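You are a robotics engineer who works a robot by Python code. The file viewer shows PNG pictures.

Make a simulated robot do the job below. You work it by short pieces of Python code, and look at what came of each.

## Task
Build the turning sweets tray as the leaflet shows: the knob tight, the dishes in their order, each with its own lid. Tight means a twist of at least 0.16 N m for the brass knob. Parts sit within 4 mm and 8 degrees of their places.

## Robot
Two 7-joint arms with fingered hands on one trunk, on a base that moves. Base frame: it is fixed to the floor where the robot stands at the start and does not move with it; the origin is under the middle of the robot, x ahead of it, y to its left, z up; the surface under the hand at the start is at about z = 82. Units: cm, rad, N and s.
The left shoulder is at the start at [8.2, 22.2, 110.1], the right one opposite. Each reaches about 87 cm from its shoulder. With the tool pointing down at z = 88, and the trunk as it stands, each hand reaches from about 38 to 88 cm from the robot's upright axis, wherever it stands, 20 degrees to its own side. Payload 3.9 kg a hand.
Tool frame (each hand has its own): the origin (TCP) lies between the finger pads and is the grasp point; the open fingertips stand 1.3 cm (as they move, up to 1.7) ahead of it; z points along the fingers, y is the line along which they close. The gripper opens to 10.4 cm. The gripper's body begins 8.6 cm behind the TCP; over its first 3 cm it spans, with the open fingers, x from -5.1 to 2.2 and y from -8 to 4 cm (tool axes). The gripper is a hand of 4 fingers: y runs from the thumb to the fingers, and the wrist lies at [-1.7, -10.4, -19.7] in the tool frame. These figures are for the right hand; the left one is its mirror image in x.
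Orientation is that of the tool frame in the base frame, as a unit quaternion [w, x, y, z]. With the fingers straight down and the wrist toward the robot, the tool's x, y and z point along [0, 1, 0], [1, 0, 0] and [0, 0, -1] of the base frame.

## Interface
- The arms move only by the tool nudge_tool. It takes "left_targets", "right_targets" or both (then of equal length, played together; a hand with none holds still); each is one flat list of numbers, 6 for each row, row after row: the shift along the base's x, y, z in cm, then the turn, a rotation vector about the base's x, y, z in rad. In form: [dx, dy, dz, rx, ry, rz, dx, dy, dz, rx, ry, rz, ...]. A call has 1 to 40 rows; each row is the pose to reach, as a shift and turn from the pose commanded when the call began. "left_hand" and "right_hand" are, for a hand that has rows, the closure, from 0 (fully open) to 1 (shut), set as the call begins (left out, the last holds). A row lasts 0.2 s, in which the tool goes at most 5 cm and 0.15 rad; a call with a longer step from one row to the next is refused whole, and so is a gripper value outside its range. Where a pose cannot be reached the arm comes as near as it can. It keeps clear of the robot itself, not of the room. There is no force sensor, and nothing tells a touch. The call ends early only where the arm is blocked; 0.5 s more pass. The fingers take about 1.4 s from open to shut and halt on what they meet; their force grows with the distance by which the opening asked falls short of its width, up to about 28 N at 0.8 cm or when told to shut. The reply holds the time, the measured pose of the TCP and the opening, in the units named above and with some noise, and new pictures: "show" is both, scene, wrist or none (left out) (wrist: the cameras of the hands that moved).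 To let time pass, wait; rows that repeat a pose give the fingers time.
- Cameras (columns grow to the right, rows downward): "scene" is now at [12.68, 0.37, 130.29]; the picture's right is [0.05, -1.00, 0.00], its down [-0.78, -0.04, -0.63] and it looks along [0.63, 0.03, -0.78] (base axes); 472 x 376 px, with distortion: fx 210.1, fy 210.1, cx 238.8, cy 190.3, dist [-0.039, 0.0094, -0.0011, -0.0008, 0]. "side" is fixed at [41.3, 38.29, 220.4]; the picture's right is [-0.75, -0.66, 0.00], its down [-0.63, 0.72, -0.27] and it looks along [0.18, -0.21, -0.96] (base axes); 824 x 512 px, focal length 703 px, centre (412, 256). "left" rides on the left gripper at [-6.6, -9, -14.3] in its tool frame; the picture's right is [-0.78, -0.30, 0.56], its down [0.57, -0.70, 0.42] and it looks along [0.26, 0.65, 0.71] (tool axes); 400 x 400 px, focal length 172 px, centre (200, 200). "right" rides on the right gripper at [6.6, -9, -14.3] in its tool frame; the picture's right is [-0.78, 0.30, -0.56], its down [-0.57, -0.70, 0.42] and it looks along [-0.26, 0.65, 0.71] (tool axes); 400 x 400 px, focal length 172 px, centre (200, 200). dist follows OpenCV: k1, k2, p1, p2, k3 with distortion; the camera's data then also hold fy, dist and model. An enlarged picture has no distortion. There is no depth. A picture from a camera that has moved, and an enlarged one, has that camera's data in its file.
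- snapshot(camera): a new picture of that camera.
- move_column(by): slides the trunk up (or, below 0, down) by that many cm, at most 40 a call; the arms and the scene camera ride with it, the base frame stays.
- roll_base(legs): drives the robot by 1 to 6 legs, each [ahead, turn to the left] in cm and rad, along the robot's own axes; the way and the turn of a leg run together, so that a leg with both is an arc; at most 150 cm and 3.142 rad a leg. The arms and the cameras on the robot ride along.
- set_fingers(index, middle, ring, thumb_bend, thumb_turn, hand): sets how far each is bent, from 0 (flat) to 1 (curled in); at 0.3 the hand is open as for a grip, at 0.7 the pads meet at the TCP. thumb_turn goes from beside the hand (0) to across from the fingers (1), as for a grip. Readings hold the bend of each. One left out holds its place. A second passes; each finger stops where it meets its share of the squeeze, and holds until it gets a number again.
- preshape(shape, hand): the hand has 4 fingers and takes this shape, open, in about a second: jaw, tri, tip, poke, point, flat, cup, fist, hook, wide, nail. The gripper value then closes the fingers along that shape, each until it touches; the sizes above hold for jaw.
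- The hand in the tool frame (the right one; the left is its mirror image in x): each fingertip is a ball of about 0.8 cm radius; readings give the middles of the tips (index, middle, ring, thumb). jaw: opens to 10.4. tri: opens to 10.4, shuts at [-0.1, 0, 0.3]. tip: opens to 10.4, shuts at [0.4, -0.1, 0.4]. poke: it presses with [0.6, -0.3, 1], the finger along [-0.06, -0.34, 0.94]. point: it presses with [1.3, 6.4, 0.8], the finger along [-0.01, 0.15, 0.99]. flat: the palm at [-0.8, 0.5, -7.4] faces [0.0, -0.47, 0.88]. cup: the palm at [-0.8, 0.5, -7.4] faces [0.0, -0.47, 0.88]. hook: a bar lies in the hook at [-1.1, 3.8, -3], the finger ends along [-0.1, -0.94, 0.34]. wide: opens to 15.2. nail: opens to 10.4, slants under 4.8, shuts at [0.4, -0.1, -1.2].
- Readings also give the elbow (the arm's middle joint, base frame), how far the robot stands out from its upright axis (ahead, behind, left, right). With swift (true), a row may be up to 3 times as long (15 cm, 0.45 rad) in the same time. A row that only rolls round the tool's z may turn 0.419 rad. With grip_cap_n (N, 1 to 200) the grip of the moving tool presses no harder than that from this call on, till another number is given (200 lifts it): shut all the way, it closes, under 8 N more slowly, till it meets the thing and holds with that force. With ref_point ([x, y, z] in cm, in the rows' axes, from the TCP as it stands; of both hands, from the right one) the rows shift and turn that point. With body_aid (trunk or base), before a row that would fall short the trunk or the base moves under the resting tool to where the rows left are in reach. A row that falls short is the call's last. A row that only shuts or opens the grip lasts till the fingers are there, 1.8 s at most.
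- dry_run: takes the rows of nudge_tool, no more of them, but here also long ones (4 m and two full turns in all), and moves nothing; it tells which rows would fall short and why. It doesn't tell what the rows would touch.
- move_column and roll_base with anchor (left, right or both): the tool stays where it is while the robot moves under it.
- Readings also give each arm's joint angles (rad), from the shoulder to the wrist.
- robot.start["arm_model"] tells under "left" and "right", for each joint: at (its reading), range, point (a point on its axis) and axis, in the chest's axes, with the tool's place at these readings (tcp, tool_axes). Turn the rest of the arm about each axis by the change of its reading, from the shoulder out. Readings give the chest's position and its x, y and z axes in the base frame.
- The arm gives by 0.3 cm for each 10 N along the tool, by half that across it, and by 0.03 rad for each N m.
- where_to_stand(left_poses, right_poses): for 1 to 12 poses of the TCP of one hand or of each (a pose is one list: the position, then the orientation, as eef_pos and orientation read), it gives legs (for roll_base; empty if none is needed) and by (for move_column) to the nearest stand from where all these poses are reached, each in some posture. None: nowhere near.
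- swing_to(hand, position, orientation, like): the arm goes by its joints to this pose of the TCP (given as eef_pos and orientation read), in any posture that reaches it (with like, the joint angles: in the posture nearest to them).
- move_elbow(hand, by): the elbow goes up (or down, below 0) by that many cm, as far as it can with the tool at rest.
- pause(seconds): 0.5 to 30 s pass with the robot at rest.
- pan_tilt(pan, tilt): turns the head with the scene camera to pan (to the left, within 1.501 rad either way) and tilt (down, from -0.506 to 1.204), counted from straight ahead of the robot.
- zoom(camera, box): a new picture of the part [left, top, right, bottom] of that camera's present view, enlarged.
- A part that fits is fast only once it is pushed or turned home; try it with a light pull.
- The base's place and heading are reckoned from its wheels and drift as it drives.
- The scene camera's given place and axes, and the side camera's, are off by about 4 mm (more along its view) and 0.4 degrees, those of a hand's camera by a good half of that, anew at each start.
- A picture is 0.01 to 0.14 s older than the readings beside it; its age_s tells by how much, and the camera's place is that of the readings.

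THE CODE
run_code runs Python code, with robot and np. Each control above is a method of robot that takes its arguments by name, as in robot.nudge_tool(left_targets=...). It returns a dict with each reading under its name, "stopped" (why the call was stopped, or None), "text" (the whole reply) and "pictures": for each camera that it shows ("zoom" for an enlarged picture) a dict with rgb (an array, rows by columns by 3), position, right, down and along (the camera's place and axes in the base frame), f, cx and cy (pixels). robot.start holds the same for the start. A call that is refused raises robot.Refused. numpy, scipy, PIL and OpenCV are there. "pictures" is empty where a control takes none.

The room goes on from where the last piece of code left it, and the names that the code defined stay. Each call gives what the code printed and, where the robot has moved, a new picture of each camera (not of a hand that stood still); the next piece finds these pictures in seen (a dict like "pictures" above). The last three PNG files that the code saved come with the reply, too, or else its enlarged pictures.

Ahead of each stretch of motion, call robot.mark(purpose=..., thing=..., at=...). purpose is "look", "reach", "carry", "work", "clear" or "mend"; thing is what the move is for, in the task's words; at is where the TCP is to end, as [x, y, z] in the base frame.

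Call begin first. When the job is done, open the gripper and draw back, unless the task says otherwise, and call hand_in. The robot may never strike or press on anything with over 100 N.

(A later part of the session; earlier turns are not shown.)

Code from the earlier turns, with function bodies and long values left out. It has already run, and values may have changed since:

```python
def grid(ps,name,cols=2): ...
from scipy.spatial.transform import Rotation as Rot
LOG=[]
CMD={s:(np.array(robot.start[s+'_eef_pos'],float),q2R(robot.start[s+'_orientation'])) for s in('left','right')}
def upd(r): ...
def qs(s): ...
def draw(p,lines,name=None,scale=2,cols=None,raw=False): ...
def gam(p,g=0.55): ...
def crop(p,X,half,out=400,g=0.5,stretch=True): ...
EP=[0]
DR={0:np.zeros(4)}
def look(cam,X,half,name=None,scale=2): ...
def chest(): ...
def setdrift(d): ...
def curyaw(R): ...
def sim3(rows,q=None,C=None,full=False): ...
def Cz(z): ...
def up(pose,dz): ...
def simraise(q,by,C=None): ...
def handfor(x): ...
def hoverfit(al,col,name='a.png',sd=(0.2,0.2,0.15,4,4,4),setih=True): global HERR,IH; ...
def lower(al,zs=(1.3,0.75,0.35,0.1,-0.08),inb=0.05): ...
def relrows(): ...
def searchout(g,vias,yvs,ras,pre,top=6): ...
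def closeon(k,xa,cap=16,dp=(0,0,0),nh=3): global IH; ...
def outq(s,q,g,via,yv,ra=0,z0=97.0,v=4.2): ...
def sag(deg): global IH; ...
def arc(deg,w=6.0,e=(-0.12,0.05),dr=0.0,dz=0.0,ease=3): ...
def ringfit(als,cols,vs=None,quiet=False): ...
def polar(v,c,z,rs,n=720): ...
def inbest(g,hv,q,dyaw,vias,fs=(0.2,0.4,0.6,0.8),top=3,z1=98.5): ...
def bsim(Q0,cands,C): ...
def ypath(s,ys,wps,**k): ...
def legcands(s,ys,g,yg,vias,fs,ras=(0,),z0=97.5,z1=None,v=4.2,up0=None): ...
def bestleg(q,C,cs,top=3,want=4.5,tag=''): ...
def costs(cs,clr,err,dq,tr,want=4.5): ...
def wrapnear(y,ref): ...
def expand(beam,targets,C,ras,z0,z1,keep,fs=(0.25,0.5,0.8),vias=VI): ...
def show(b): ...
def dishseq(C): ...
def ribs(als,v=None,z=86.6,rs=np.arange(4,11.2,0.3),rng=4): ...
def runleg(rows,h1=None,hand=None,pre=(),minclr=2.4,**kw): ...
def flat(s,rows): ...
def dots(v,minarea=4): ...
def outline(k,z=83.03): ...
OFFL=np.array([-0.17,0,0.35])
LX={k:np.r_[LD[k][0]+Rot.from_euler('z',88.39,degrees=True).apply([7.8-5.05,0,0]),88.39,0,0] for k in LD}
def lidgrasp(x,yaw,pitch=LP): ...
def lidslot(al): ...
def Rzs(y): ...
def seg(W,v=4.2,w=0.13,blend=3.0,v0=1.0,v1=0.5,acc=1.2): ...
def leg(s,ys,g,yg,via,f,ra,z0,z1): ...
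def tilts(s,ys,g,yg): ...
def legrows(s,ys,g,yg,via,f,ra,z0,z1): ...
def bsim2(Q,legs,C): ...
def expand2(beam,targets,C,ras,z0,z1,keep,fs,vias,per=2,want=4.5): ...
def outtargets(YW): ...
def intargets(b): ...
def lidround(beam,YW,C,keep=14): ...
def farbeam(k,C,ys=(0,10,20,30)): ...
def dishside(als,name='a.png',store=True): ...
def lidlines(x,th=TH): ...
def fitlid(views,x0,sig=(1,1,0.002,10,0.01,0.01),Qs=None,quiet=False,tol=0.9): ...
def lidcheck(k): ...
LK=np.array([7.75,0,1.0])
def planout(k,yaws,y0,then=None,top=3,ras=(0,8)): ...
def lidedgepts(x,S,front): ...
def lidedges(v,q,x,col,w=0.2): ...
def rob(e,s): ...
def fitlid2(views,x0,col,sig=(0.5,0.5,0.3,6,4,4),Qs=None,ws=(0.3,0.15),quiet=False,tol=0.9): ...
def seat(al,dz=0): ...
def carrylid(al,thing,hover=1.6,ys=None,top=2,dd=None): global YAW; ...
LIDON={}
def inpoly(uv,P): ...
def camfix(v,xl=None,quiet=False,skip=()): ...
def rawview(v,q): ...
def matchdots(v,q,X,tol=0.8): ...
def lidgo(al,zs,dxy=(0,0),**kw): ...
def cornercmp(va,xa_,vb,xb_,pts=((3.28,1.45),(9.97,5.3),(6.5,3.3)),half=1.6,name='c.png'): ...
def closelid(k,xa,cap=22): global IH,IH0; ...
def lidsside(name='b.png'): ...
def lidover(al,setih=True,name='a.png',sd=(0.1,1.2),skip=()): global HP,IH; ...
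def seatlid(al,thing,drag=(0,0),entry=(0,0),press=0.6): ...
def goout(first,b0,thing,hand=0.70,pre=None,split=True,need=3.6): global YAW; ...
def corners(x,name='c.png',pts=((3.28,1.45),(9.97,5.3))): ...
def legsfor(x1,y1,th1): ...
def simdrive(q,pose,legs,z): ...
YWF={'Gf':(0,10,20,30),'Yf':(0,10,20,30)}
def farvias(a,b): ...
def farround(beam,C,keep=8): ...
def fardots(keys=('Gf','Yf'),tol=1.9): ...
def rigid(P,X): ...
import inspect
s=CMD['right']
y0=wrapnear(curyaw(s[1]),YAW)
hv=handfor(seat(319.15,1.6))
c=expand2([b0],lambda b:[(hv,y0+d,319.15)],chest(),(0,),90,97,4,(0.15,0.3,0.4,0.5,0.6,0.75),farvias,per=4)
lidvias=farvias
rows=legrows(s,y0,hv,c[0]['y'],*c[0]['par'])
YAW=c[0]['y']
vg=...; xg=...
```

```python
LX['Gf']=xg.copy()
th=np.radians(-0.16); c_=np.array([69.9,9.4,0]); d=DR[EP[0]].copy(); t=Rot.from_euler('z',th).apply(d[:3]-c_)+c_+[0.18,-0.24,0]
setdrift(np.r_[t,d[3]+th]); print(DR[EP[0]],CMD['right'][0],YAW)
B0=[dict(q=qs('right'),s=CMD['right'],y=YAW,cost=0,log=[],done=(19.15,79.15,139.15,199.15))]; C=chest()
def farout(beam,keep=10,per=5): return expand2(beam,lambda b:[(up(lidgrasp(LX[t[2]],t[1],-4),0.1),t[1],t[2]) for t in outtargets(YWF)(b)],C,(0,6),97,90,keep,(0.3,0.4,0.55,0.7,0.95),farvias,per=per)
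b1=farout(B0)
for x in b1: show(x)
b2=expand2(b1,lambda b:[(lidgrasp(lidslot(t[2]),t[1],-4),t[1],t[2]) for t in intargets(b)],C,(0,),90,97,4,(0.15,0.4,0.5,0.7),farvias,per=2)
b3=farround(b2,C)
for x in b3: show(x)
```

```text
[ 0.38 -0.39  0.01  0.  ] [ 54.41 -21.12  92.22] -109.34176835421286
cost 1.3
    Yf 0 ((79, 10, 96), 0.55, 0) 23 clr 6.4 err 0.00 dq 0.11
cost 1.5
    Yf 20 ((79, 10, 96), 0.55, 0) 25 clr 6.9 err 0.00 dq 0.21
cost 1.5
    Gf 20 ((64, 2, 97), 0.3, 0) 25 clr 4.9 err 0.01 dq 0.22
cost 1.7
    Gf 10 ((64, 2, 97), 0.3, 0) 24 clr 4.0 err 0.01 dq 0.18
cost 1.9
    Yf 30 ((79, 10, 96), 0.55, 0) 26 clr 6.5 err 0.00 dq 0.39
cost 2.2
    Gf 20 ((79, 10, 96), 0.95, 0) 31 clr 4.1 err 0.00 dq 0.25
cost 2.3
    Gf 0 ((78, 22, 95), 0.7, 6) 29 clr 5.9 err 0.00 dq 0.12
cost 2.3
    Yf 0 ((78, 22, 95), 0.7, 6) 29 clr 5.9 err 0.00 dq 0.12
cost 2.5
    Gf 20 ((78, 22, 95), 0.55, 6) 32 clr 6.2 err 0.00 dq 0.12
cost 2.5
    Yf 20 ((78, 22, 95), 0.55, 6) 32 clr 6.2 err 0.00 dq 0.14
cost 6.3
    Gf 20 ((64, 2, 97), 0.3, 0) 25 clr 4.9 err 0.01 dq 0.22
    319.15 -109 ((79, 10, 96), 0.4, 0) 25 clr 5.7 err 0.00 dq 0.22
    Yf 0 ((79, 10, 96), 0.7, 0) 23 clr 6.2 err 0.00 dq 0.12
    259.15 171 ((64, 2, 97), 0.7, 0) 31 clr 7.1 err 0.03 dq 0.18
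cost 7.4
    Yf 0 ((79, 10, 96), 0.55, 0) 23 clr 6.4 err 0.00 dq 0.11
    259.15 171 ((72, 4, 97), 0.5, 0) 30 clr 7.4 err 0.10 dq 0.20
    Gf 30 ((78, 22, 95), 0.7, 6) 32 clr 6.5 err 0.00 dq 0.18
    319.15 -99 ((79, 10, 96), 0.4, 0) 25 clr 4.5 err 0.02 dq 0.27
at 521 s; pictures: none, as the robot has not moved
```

```python
first=[x for x in b1 if x['log']==b3[0]['log'][:1]][0]; b0=B0[0]; show(first)
def goout2(first,b0,thing,purpose='reach',hand=0.70,pre=(),need=3.6):
    global YAW
    via,f,ra,z0,z1=first['par']; rows=legrows(b0['s'],b0['y'],first['s'],first['y'],via,f,ra or 1e-6,z0,z1)
    robot.mark(purpose=purpose,thing=thing,at=[round(float(a),1) for a in first['s'][0]]); YAW=first['y']
    k=[i for i,r in enumerate(rows) if isinstance(r[0],str)][0]; runleg(rows[:k],hand=hand,pre=pre); rest=rows[k+1:]; q0=qs('right')
    opts=[(r_,sim3(rest,simraise(q0,r_) if r_ else q0)[1]) for r_ in (0,3,6,9,12)]; print([(r_,i['clr'],i['err'],i['dq']) for r_,i in opts])
    r_=[r_ for r_,i in opts if i['clr']>=need and i['err']<0.1 and i['dq']<0.5][0]
    runleg(([('raise',r_)] if r_ else [])+rest,hand=hand)
goout2(first,b0,'green lid',purpose='mend')
xa,dk=lidcheck('Gf')
```

```text
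cost 1.5
    Gf 20 ((64, 2, 97), 0.3, 0) 25 clr 4.9 err 0.01 dq 0.22
12 {'clr': 4.8, 'k': 6, 'what': ('leaf', 'wrist'), 'err': 0.02, 'dq': 0.13, 'elb': [36.0, 7.0, 143.0]} [ 0.37  2.36 -1.52  2.09  1.23 -0.91  2.51] every row is in reach right fingertips a
right t 523.9 stop None pos [64.02  2.02 97.02] err [0.02 0.02 0.02] (read [ 0.08 -0.02  0.02] ) rot [ 1.  4. -2.] w 2.97 
   q [ 0.21  2.37 -1.4   2.09  1.28 -0.85  2.53] elb [36.52, 9.07, 143.23] chest [-4.44, 27.51, 124.89] clr (5.1, 'leaf', 'wrist')
   tips [[0.97, 2.33, 0.35], [-1.08, 2.29, 0.34], [-2.9, -0.72, -5.38], [-0.01, -2.43, 0.36]] bend [0.58, 0.58, 0.95, 0.6, 1.0]
[(0, 4.8, 0.02, 0.22), (3, 1.9, 0.01, 0.23), (6, 1.9, 0.01, 0.23), (9, 1.9, 0.01, 0.23), (12, 1.9, 0.01, 0.23)]
18 {'clr': 4.8, 'k': 17, 'what': ('wall', 'fing'), 'err': 0.02, 'dq': 0.22, 'elb': [47.0, 19.0, 119.0]} [ 0.63  1.31 -1.23  0.97  1.07 -0.38  1.  ] every row is in reach right fingertips a
right t 528.1 stop None pos [85.51 40.17 84.81] err [0.   0.2  0.16] (read [-0.1   0.14  0.07] ) rot [2. 2. 2.] w 3.01 
   q [ 0.6   1.3  -1.16  0.98  1.05 -0.41  0.97] elb [46.94, 19.12, 118.45] chest [-4.46, 27.5, 124.92] clr (1.7, 'wall', 'fing')
   tips [[0.97, 2.33, 0.35], [-1.08, 2.29, 0.34], [-2.9, -0.72, -5.38], [-0.01, -2.43, 0.36]] bend [0.58, 0.58, 0.95, 0.59, 1.0]
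lid [85.64 39.82 83.29 88.07 -0.   -0.  ] dots [[2, 3]] rms 0.001
knob minus grip centre (tool axes) [-0.25 -0.05  0.17]
at 528 s; pictures: scene, right, side, a.png
```

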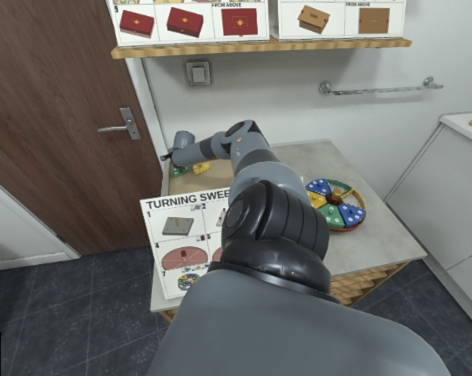

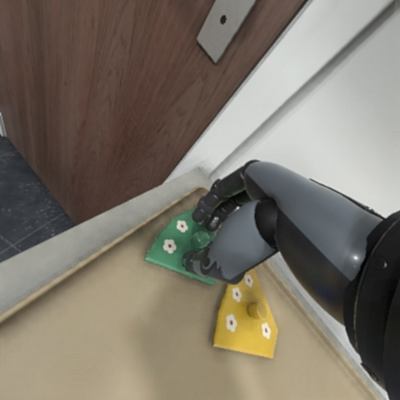

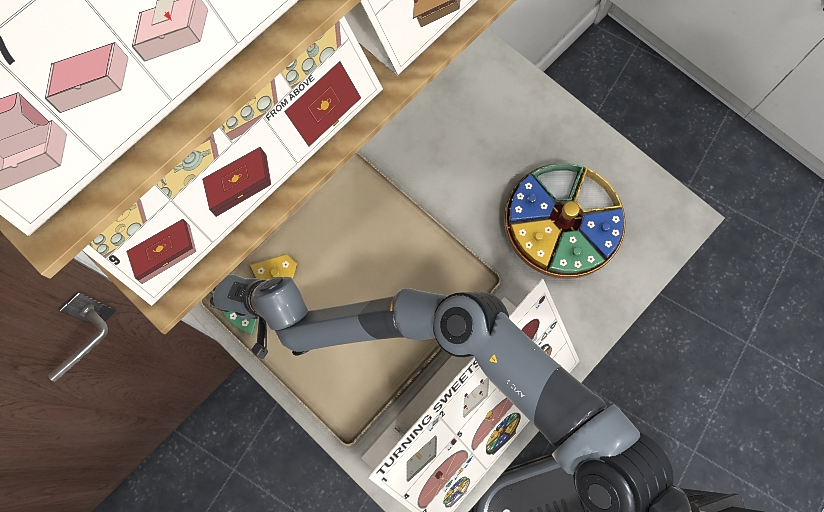

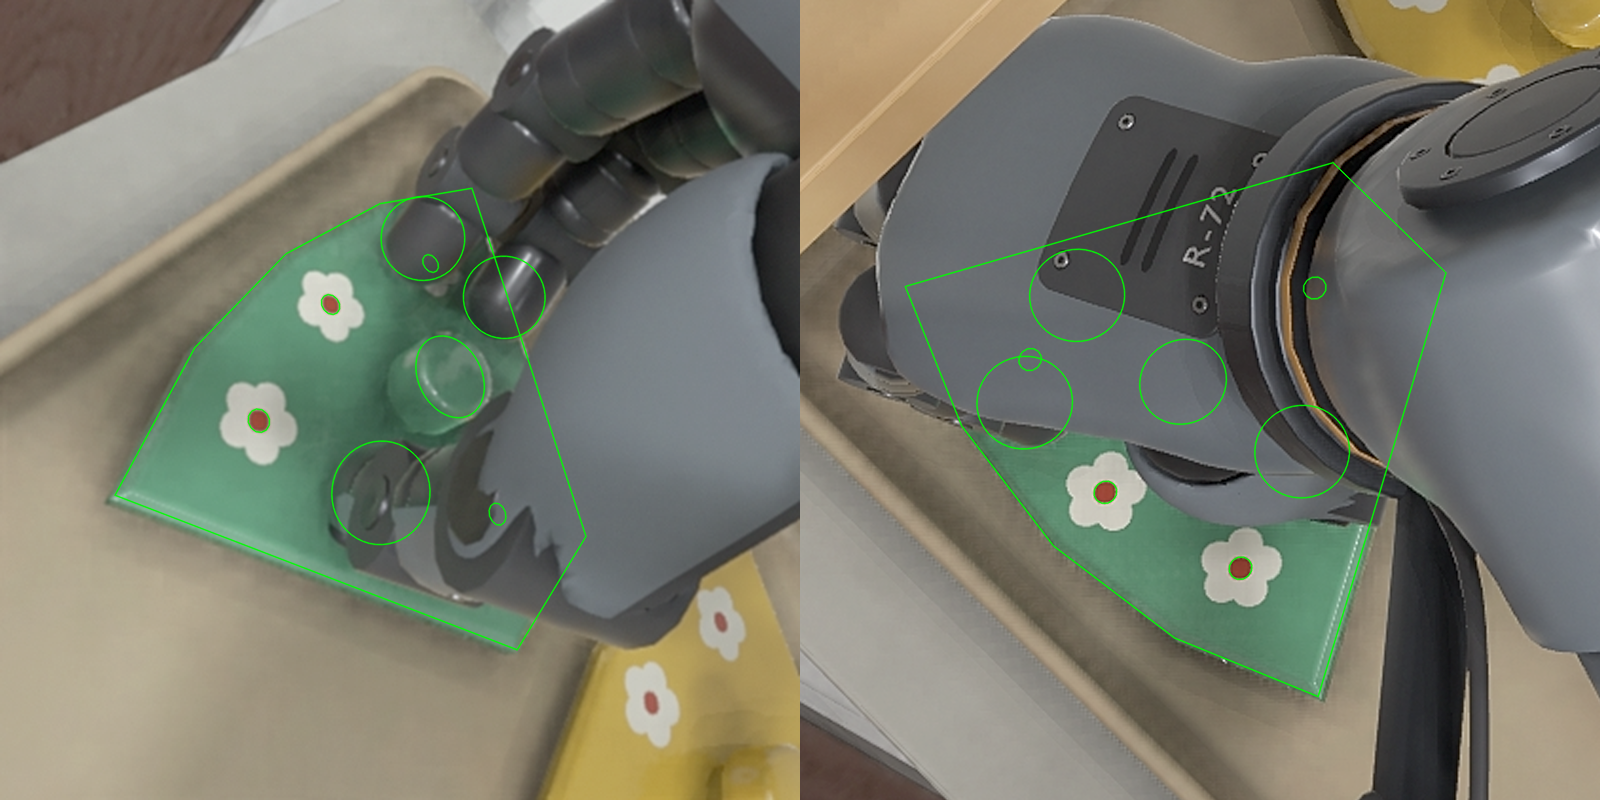

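```python
xb=closelid('Gf',xa)
```

```text
right t 529.6 stop None pos [85.48 40.18 84.76] err [-0.03  0.21  0.11] (read [-0.13  0.16  0.02] ) rot [1. 2. 2.] w 0.49 
   q [ 0.6   1.3  -1.16  0.98  1.05 -0.41  0.98] elb [46.94, 19.12, 118.45] chest [-4.45, 27.51, 124.91] clr (1.8, 'wall', 'fing')
   tips [[0.66, 0.78, 0.39], [-1.09, 1.23, 0.4], [-2.98, -0.67, -5.59], [0.04, -1.22, 0.27]] bend [0.7, 0.66, 0.96, 0.67, 1.0]
lid [85.61 39.8  83.31 87.34  0.83  0.07] dots [[2, 3]] rms 0.008 edges [41] med 0.007
moved by [-0.03 -0.02  0.02 -0.73  0.83  0.07] in hand [-0.41 -0.11  1.45]
at 530 s; pictures: scene, right, side, a.png
```

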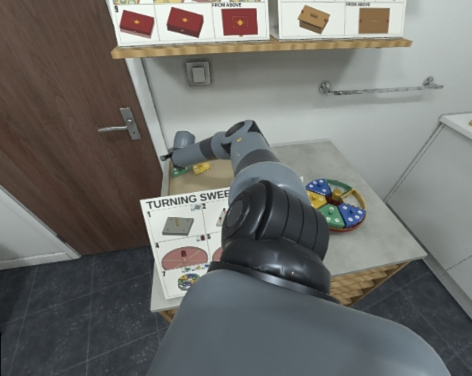

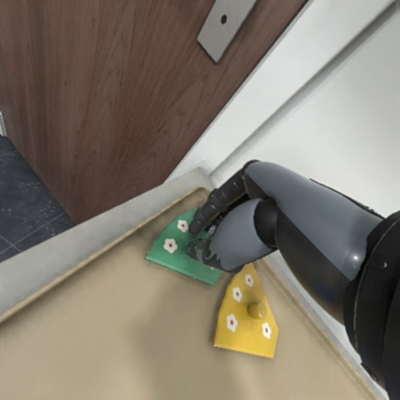

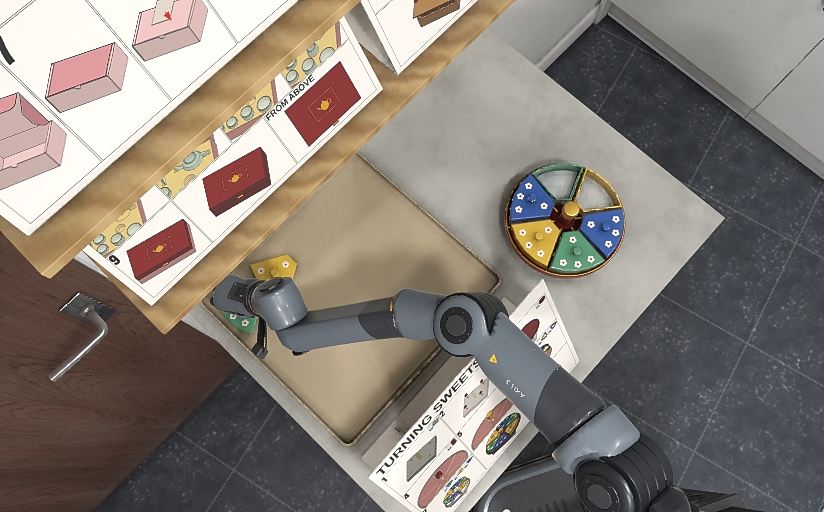

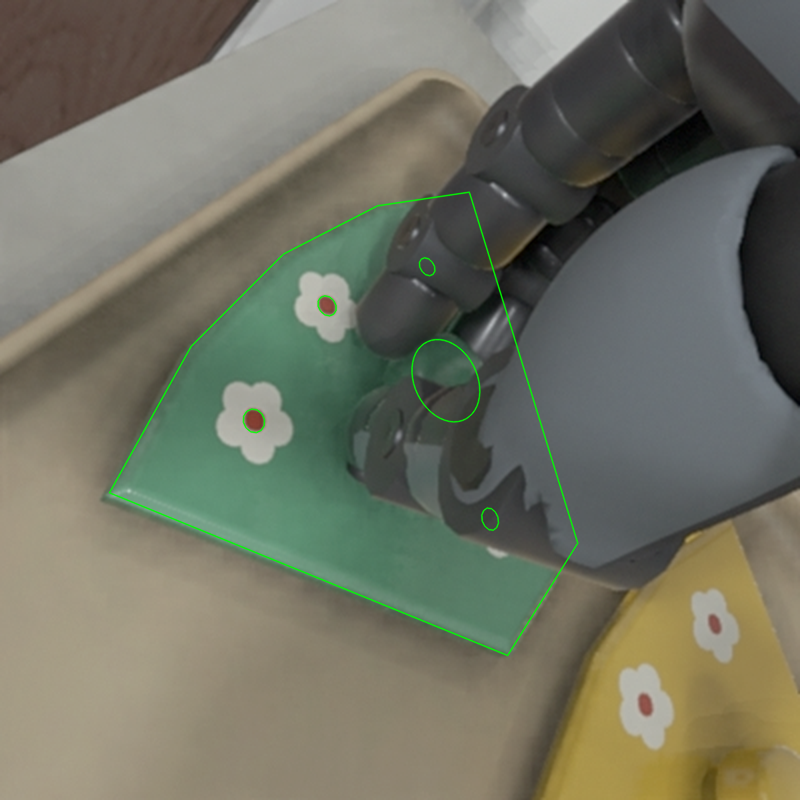

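```python
def carrylid2(al,thing,dd,hover=1.6,fs=(0.15,0.3,0.4,0.5,0.6,0.7,0.8)):
    global YAW
    s=CMD['right']; y0=wrapnear(curyaw(s[1]),YAW); hv=handfor(seat(al,hover)); d=wrapnear(curyaw(hv[1])-y0,dd)
    b0=dict(q=qs('right'),s=s,y=y0,cost=0,log=[],done=()); c=expand2([b0],lambda b:[(hv,y0+d,al)],chest(),(0,),90,97,3,fs,farvias,per=3)
    for x in c: show(x)
    assert c[0]['cost']<3
    rows=[up(s,0.5)]+legrows(s,y0,hv,c[0]['y'],*c[0]['par']); robot.mark(purpose='carry',thing=thing,at=[round(float(a),1) for a in hv[0]-[0,0,hover]]); runleg(rows); YAW=c[0]['y']
carrylid2(319.15,'green lid',-129)
x=lidover(319.15)
```

```text
cost 1.5
    319.15 -108 ((78, 22, 95), 0.3, 0) 24 clr 5.1 err 0.01 dq 0.26
cost 22.3
    319.15 -108 ((64, 2, 97), 0.15, 0) 32 clr 5.2 err 2.40 dq 0.47
25 {'clr': 4.7, 'k': 0, 'what': ('wall', 'fing'), 'err': 0.02, 'dq': 0.26, 'elb': [40.0, 7.0, 137.0]} [ 0.17  2.12 -1.84  1.65  1.89 -0.65  2.37] every row is in reach right fingertips a
right t 535.1 stop None pos [ 54.58 -21.07  92.4 ] err [-0.05  0.03  0.13] (read [0.11 0.16 0.16] ) rot [-2. -0.  6.] w 0.41 
   q [ 0.16  2.14 -1.83  1.67  1.88 -0.64  2.38] elb [40.17, 7.37, 137.79] chest [-4.36, 27.39, 124.81] clr (7.8, 'leaf', 'fore')
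   tips [[0.69, 0.52, 0.34], [-1.09, 1.23, 0.4], [-2.97, -0.57, -6.42], [0.02, -1.04, 0.27]] bend [0.71, 0.66, 1.0, 0.68, 1.0]
camfix edges 15 med 0.039 dots 5 rms 0.008 shift [ 0.07 -0.06 -0.33] vs cmd [ 0.02 -0.03 -0.2 ]
hand dots [3] 0.010 | side dots [0] 0.003 hand shift [-0.02  0.02 -0.01] slip in hand [-0.03  0.16 -0.04 -0.09  0.61  1.61] 
LID MINUS SEAT [-0.06 -0.16  1.44 -1.21 -0.44 -0.73]
at 535 s; pictures: scene, right, side, a.png
```

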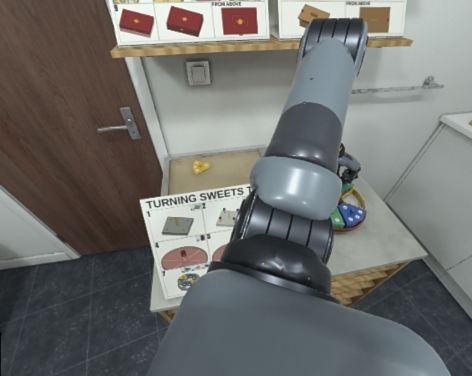

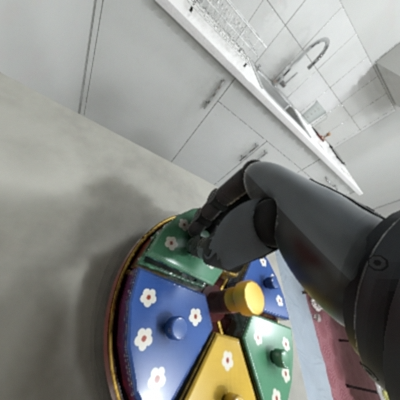

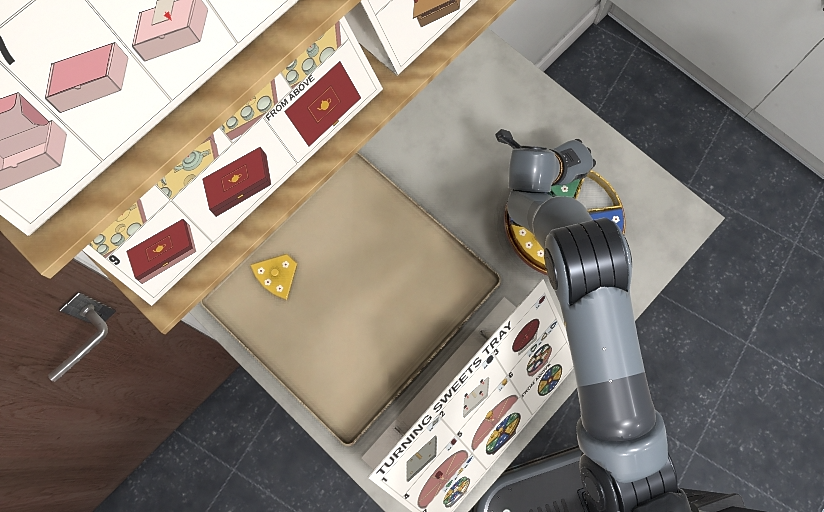

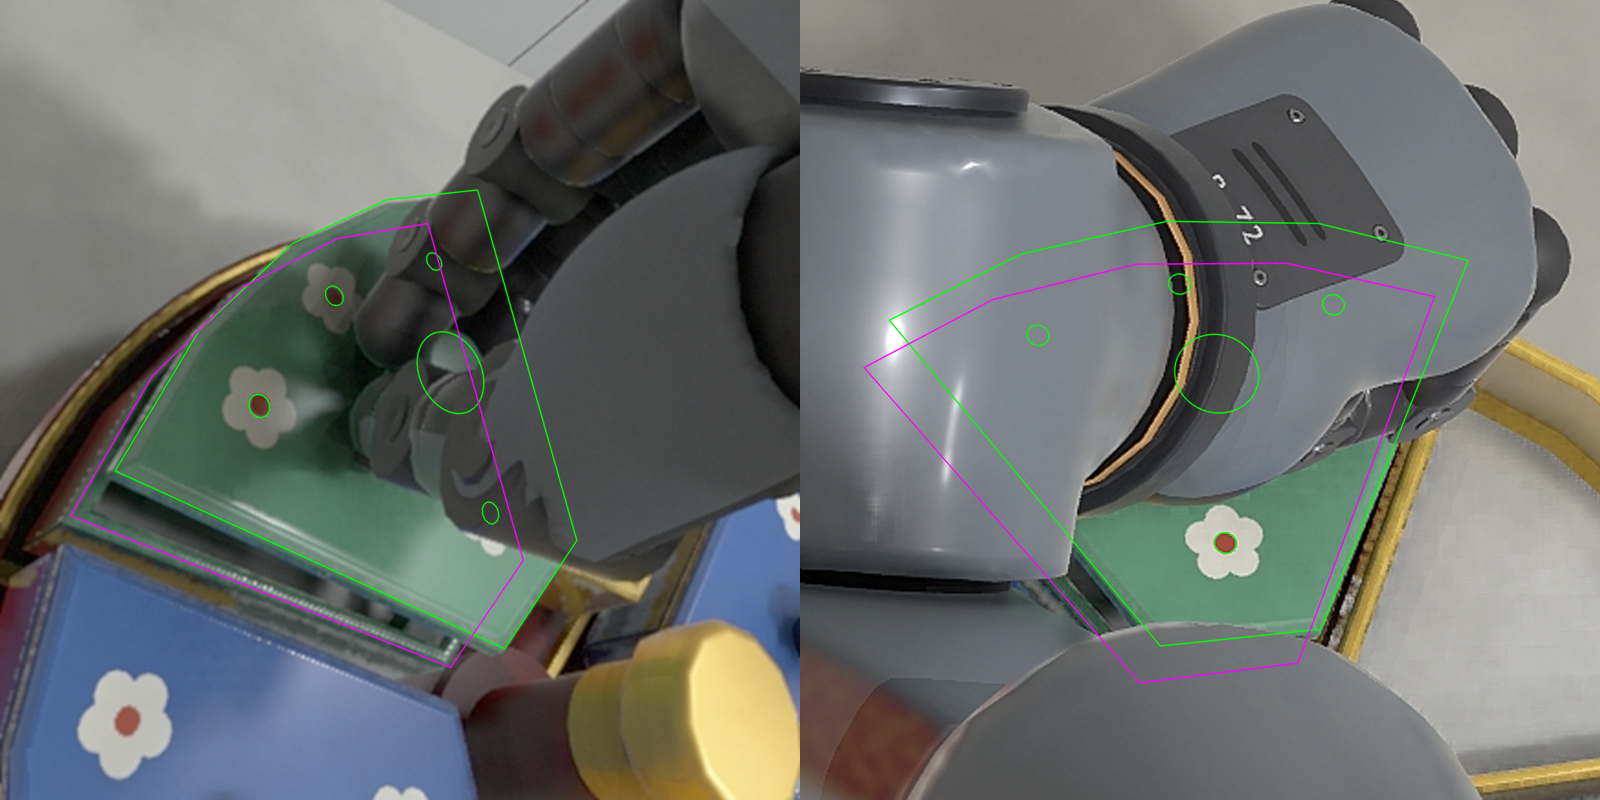

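```python
x=seatlid(319.15,'green lid'); corners(x)
```

```text
right t 537.2 stop None pos [ 54.68 -21.14  90.92] err [-0.03 -0.2   0.34] (read [0.01 0.01 0.38] ) rot [ 0. -1.  3.] w 0.48 
   q [ 0.15  2.09 -1.83  1.64  1.88 -0.63  2.37] elb [40.52, 7.52, 136.83] chest [-4.44, 27.45, 124.62] clr (7.3, 'leaf', 'fore')
   tips [[0.69, 0.52, 0.34], [-1.09, 1.23, 0.4], [-2.97, -0.57, -6.42], [0.02, -1.04, 0.27]] bend [0.71, 0.67, 1.0, 0.68, 1.0]
camfix edges 5 med 0.015 dots 5 rms 0.006 shift [ 0.02  0.09 -0.29] vs cmd [-0.01 -0.11  0.05]
hand dots [2, 3] 0.006 | side dots [0] 0.001 hand shift [-0.01  0.   -0.  ] slip in hand [-0.06  0.17 -0.04 -0.51  0.03  1.61] 
LID MINUS SEAT [-0.06 -0.1   0.01 -0.2  -0.1   0.69]
vs ideal: radial -0.03 tangential -0.20
at 537 s; pictures: scene, right, side, a.png, c.png
```

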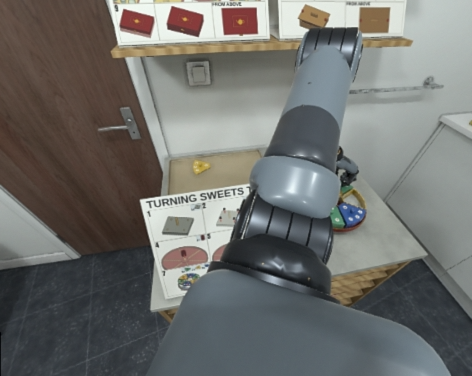

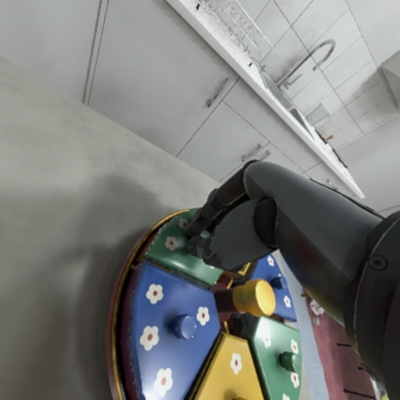

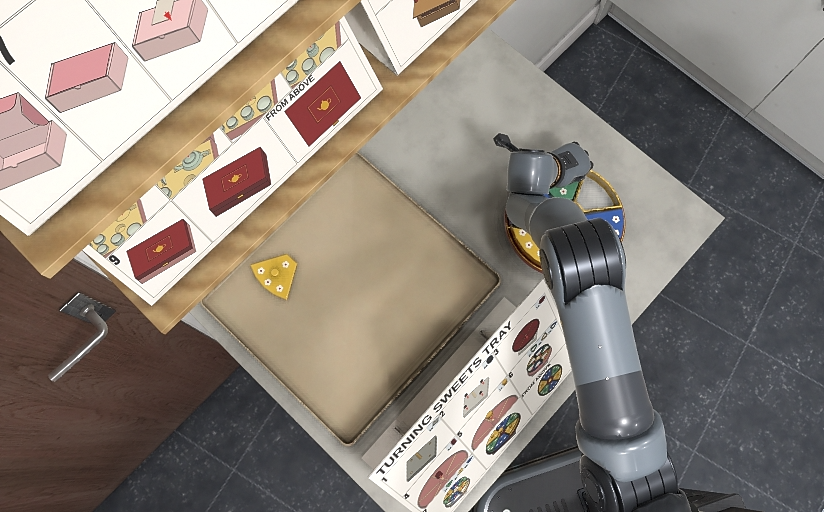

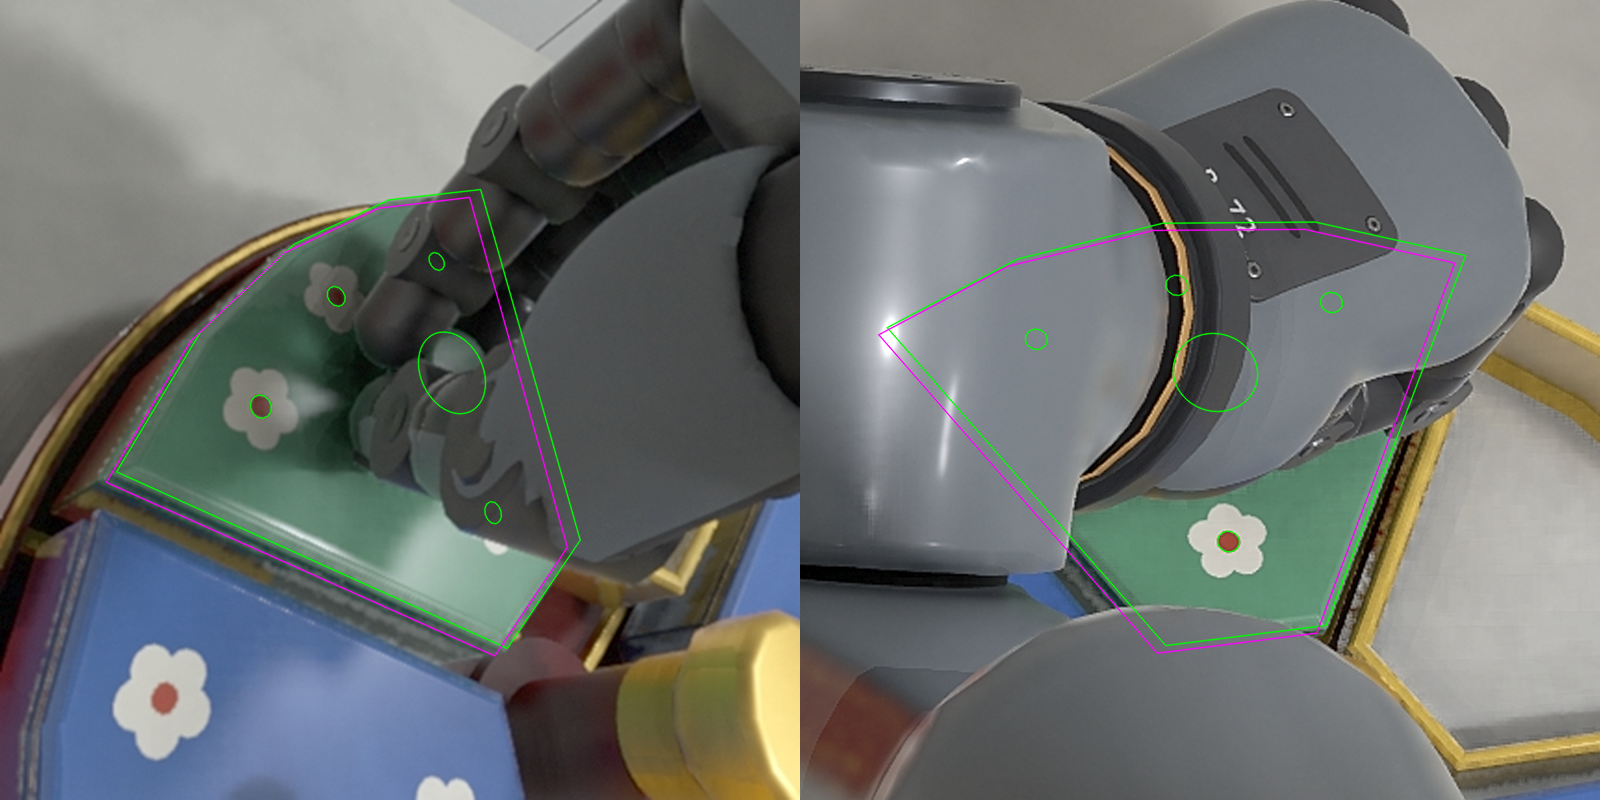

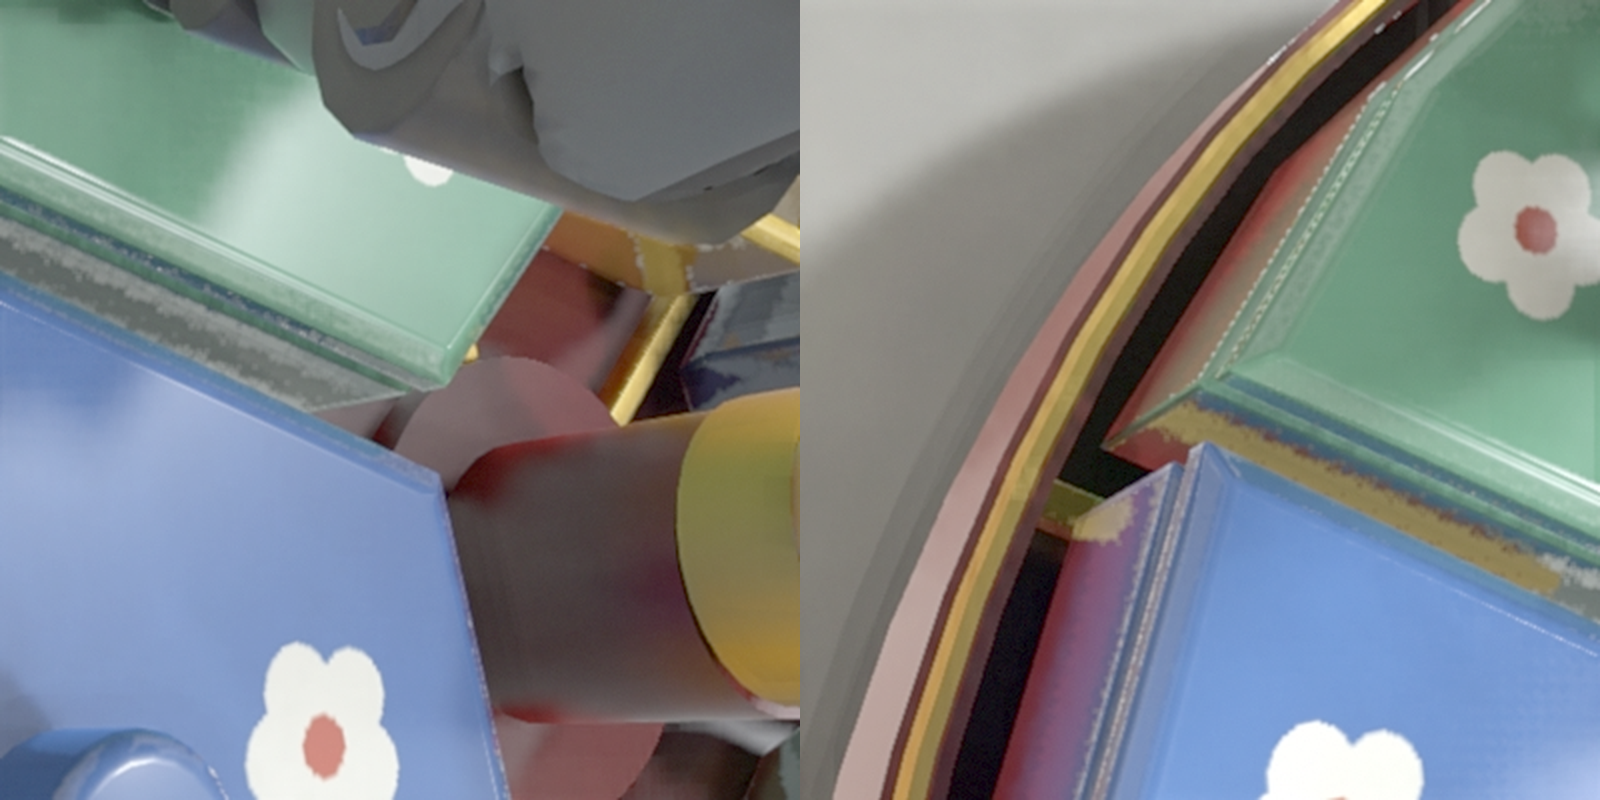

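```python
LIDON[319.15]=x.copy()
B0=[dict(q=qs('right'),s=up(CMD['right'],0.9),y=wrapnear(curyaw(CMD['right'][1]),YAW),cost=0,log=[],done=(19.15,79.15,139.15,199.15,319.15,'Gf'))]; C=chest()
b1=farout(B0,keep=8,per=8)
for x_ in b1: show(x_)
b2=expand2(b1,lambda b:[(lidgrasp(lidslot(t[2]),t[1],-4),t[1],t[2]) for t in intargets(b)],C,(0,),90,97,4,(0.15,0.3,0.4,0.5,0.7),farvias,per=4)
for x_ in b2: show(x_)
```

```text
cost 1.3
    Yf 0 ((79, 10, 96), 0.55, 0) 23 clr 6.2 err 0.00 dq 0.11
cost 1.4
    Yf 20 ((79, 10, 96), 0.55, 0) 24 clr 7.1 err 0.00 dq 0.21
cost 1.9
    Yf 30 ((79, 10, 96), 0.55, 0) 26 clr 6.8 err 0.00 dq 0.38
cost 2.3
    Yf 30 ((79, 10, 96), 0.95, 0) 30 clr 4.3 err 0.00 dq 0.35
cost 2.4
    Yf 0 ((78, 22, 95), 0.7, 6) 29 clr 6.2 err 0.00 dq 0.12
cost 22.2
    Yf -330 ((72, 4, 97), 0.7, 0) 37 clr 5.5 err 2.78 dq 0.31
cost 22.2
    Yf 30 ((64, 2, 97), 0.95, 0) 33 clr 4.3 err 3.70 dq 0.34
cost 22.2
    Yf -330 ((78, 22, 95), 0.95, 0) 39 clr 6.9 err 3.60 dq 0.29
cost 3.2
    Yf 0 ((79, 10, 96), 0.55, 0) 23 clr 6.2 err 0.00 dq 0.11
    259.15 171 ((64, 2, 97), 0.7, 0) 31 clr 7.0 err 0.02 dq 0.18
cost 4.1
    Yf 30 ((79, 10, 96), 0.95, 0) 30 clr 4.3 err 0.00 dq 0.35
    259.15 201 ((64, 2, 97), 0.4, 0) 30 clr 7.6 err 0.00 dq 0.15
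cost 4.2
    Yf 30 ((79, 10, 96), 0.95, 0) 30 clr 4.3 err 0.00 dq 0.35
    259.15 -159 ((72, 4, 97), 0.4, 0) 33 clr 7.5 err 0.02 dq 0.22
cost 14.0
    Yf 0 ((79, 10, 96), 0.55, 0) 23 clr 6.2 err 0.00 dq 0.11
    259.15 -189 ((79, 10, 96), 0.7, 0) 36 clr 0.1 err 0.00 dq 0.21
at 537 s; pictures: none, as the robot has not moved
```

```python
first=[x_ for x_ in b1 if x_['log']==b2[0]['log'][:1]][0]; b0=B0[0]; show(first)
p,R=CMD['right']; pre=[(p+[0,0,z],R) for z in(0.15,0.3,0.9)]
goout2(first,b0,'yellow lid',pre=pre)
xa,dk=lidcheck('Yf'); lidsside()
```

```text
cost 1.3
    Yf 0 ((79, 10, 96), 0.55, 0) 23 clr 6.2 err 0.00 dq 0.11
19 {'clr': 7.3, 'k': 0, 'what': ('leaf', 'fore'), 'err': 0.02, 'dq': 0.1, 'elb': [43.0, 9.0, 135.0]} [ 0.28  2.01 -1.2   1.6   1.22 -0.89  2.05] every row is in reach right fingertips a
right t 541.3 stop None pos [79.05  9.97 96.03] err [ 0.05 -0.03  0.03] (read [-0.1   0.11  0.1 ] ) rot [-3.  4. -3.] w 3.06 
   q [ 0.31  2.01 -1.22  1.6   1.22 -0.9   2.06] elb [42.19, 8.84, 134.69] chest [-4.33, 27.48, 124.83] clr (8.4, 'wall', 'fing')
   tips [[0.94, 2.33, 0.37], [-1.13, 2.28, 0.4], [-2.99, -0.7, -5.44], [-0.12, -2.48, 0.29]] bend [0.58, 0.58, 0.95, 0.58, 1.0]
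[(0, 6.4, 0.02, 0.1), (3, 11.9, 11.16, 0.36), (6, 11.9, 10.79, 0.35), (9, 11.9, 10.79, 0.35), (12, 11.9, 10.79, 0.35)]
13 {'clr': 6.4, 'k': 12, 'what': ('wall', 'fing'), 'err': 0.02, 'dq': 0.1, 'elb': [47.0, 14.0, 121.0]} [ 0.44  1.46 -1.17  1.14  0.82 -0.51  1.53] every row is in reach right fingertips a
right t 544.4 stop None pos [85.28 30.67 84.78] err [-0.01  0.18  0.13] (read [-0.17  0.07  0.1 ] ) rot [-0.  3. -3.] w 3.12 
   q [ 0.46  1.46 -1.19  1.14  0.84 -0.52  1.53] elb [46.11, 14.69, 120.88] chest [-4.41, 27.39, 124.87] clr (2.6, 'wall', 'fing')
   tips [[0.94, 2.33, 0.37], [-1.13, 2.28, 0.4], [-2.99, -0.7, -5.44], [-0.05, -2.43, 0.3]] bend [0.58, 0.58, 0.95, 0.58, 1.0]
lid [85.37 30.37 83.27 88.41 -0.   -0.  ] dots [[2, 3]] rms 0.001
knob minus grip centre (tool axes) [-0.18  0.05  0.17]
lid 19.15 dots 4 vs ideal: radial -0.10 tangential -0.20 turn -1.9 vs dish [ 0.03 -0.11]
lid 79.15 dots 4 vs ideal: radial -0.05 tangential -0.01 turn -0.1 vs dish [-0.02  0.01]
lid 139.15 dots 4 vs ideal: radial 0.08 tangential 0.01 turn -0.5 vs dish [ 0. -0.]
lid 199.15 dots 4 vs ideal: radial -0.14 tangential 0.02 turn 2.1 vs dish [ 0.09 -0.02]
lid 319.15 dots 4 vs ideal: radial -0.17 tangential -0.18 turn -0.9 vs dish [-0.15 -0.  ]
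at 544 s; pictures: scene, right, side, a.png, b.png
```

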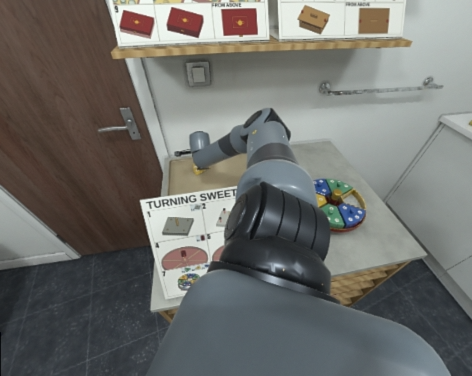

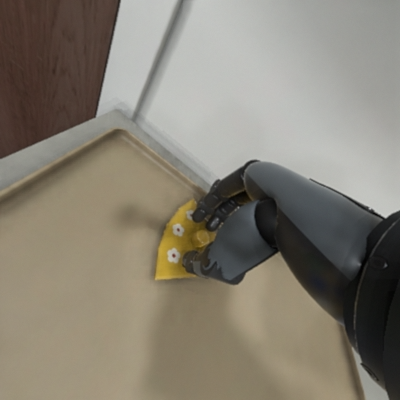

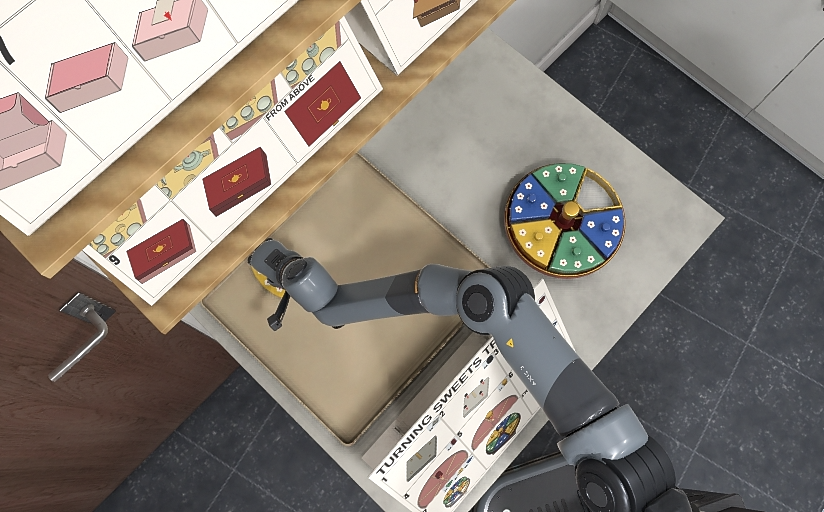

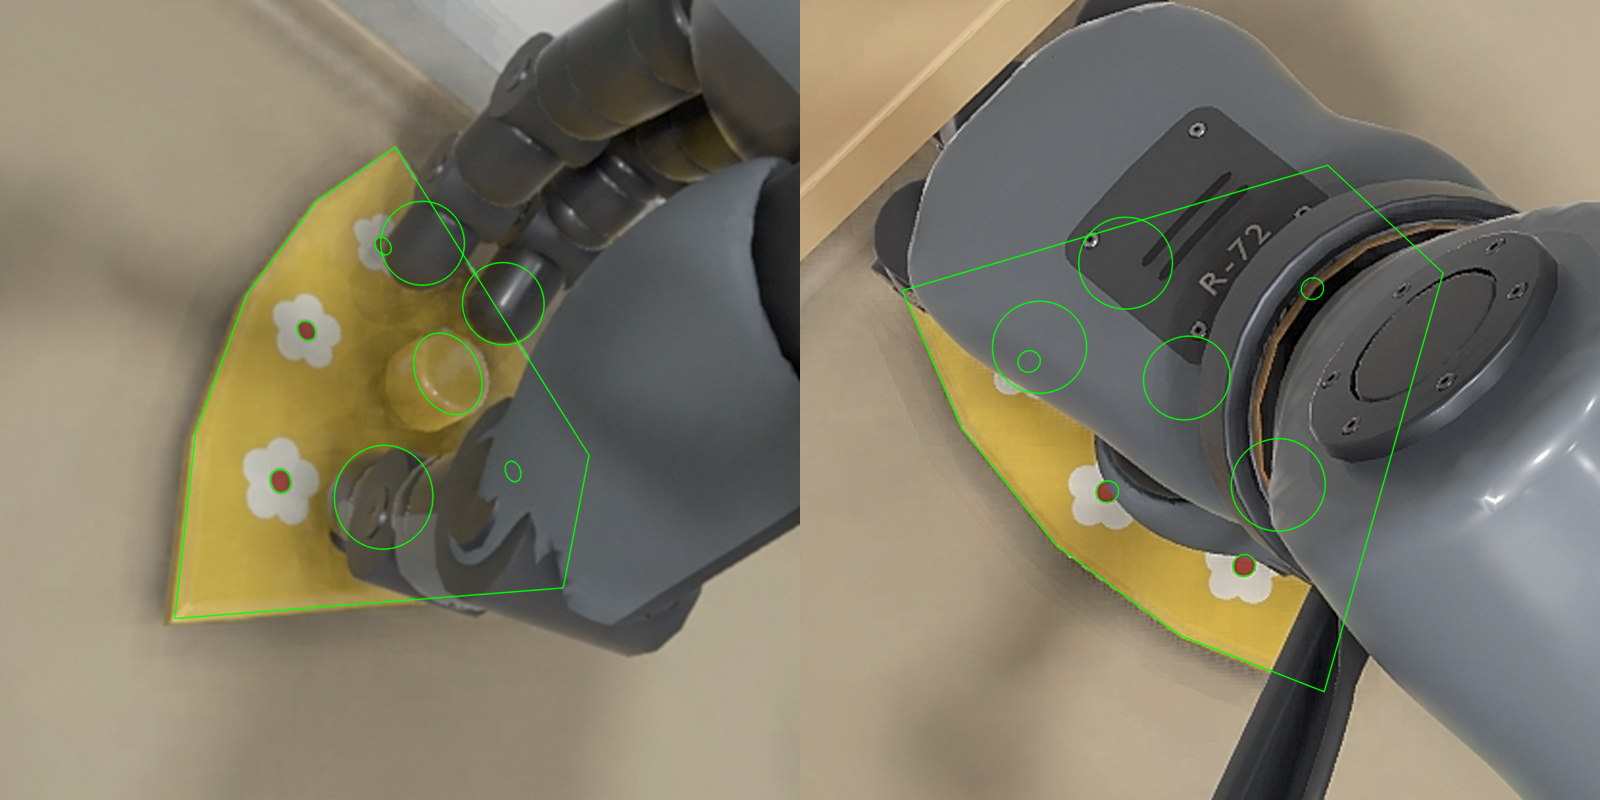

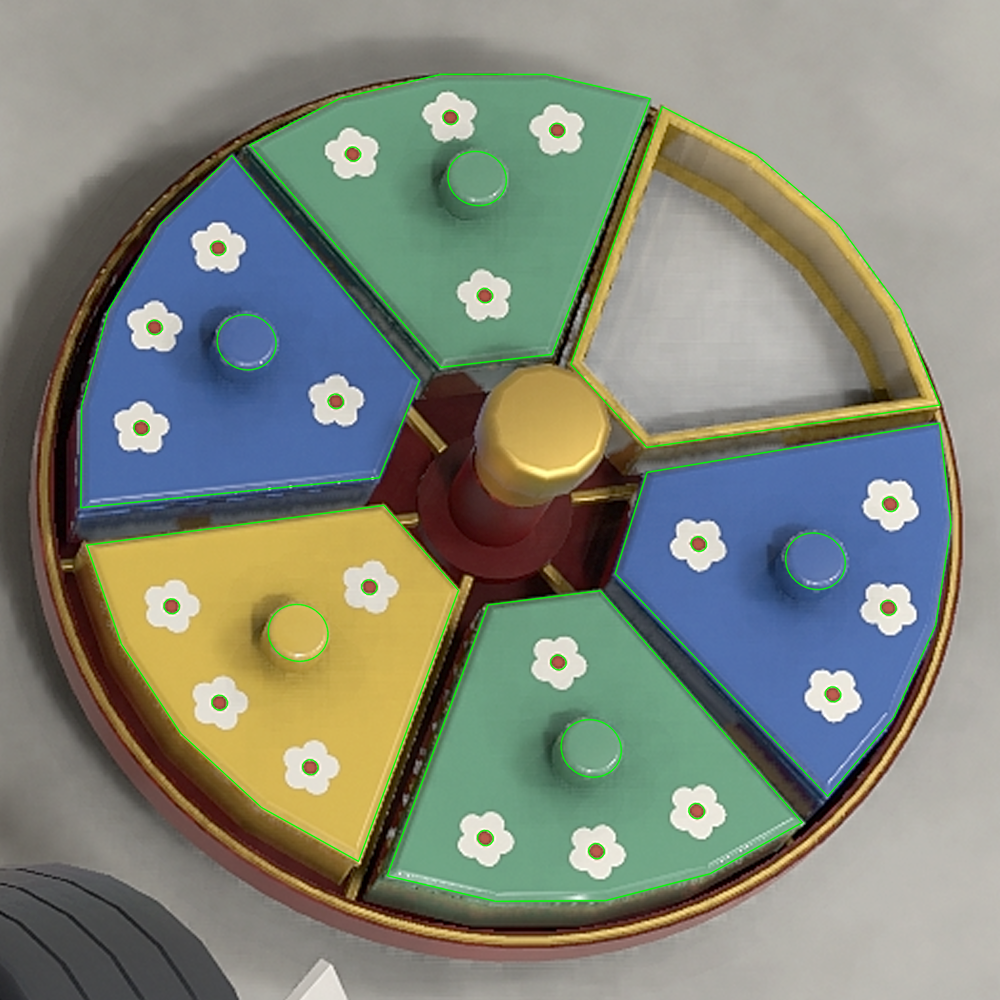

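```python
xb=closelid('Yf',xa)
```

```text
right t 545.9 stop None pos [85.35 30.58 84.63] err [ 0.06  0.1  -0.02] (read [-0.05  0.05 -0.03] ) rot [-1.  4. -2.] w 0.67 
   q [ 0.46  1.46 -1.19  1.14  0.83 -0.52  1.53] elb [46.11, 14.69, 120.88] chest [-4.34, 27.49, 124.83] clr (2.6, 'wall', 'fing')
   tips [[0.64, 0.82, 0.37], [-1.15, 1.12, 0.41], [-3.0, -0.74, -5.57], [0.0, -1.14, 0.1]] bend [0.7, 0.68, 0.97, 0.67, 1.0]
lid [85.23 30.32 83.36 86.94  0.98  0.39] dots [[1, 2, 3]] rms 0.011 edges [43] med 0.014
moved by [-0.14 -0.05  0.09 -1.47  0.98  0.39] in hand [-0.26 -0.2   1.26]
at 546 s; pictures: scene, right, side, a.png
```

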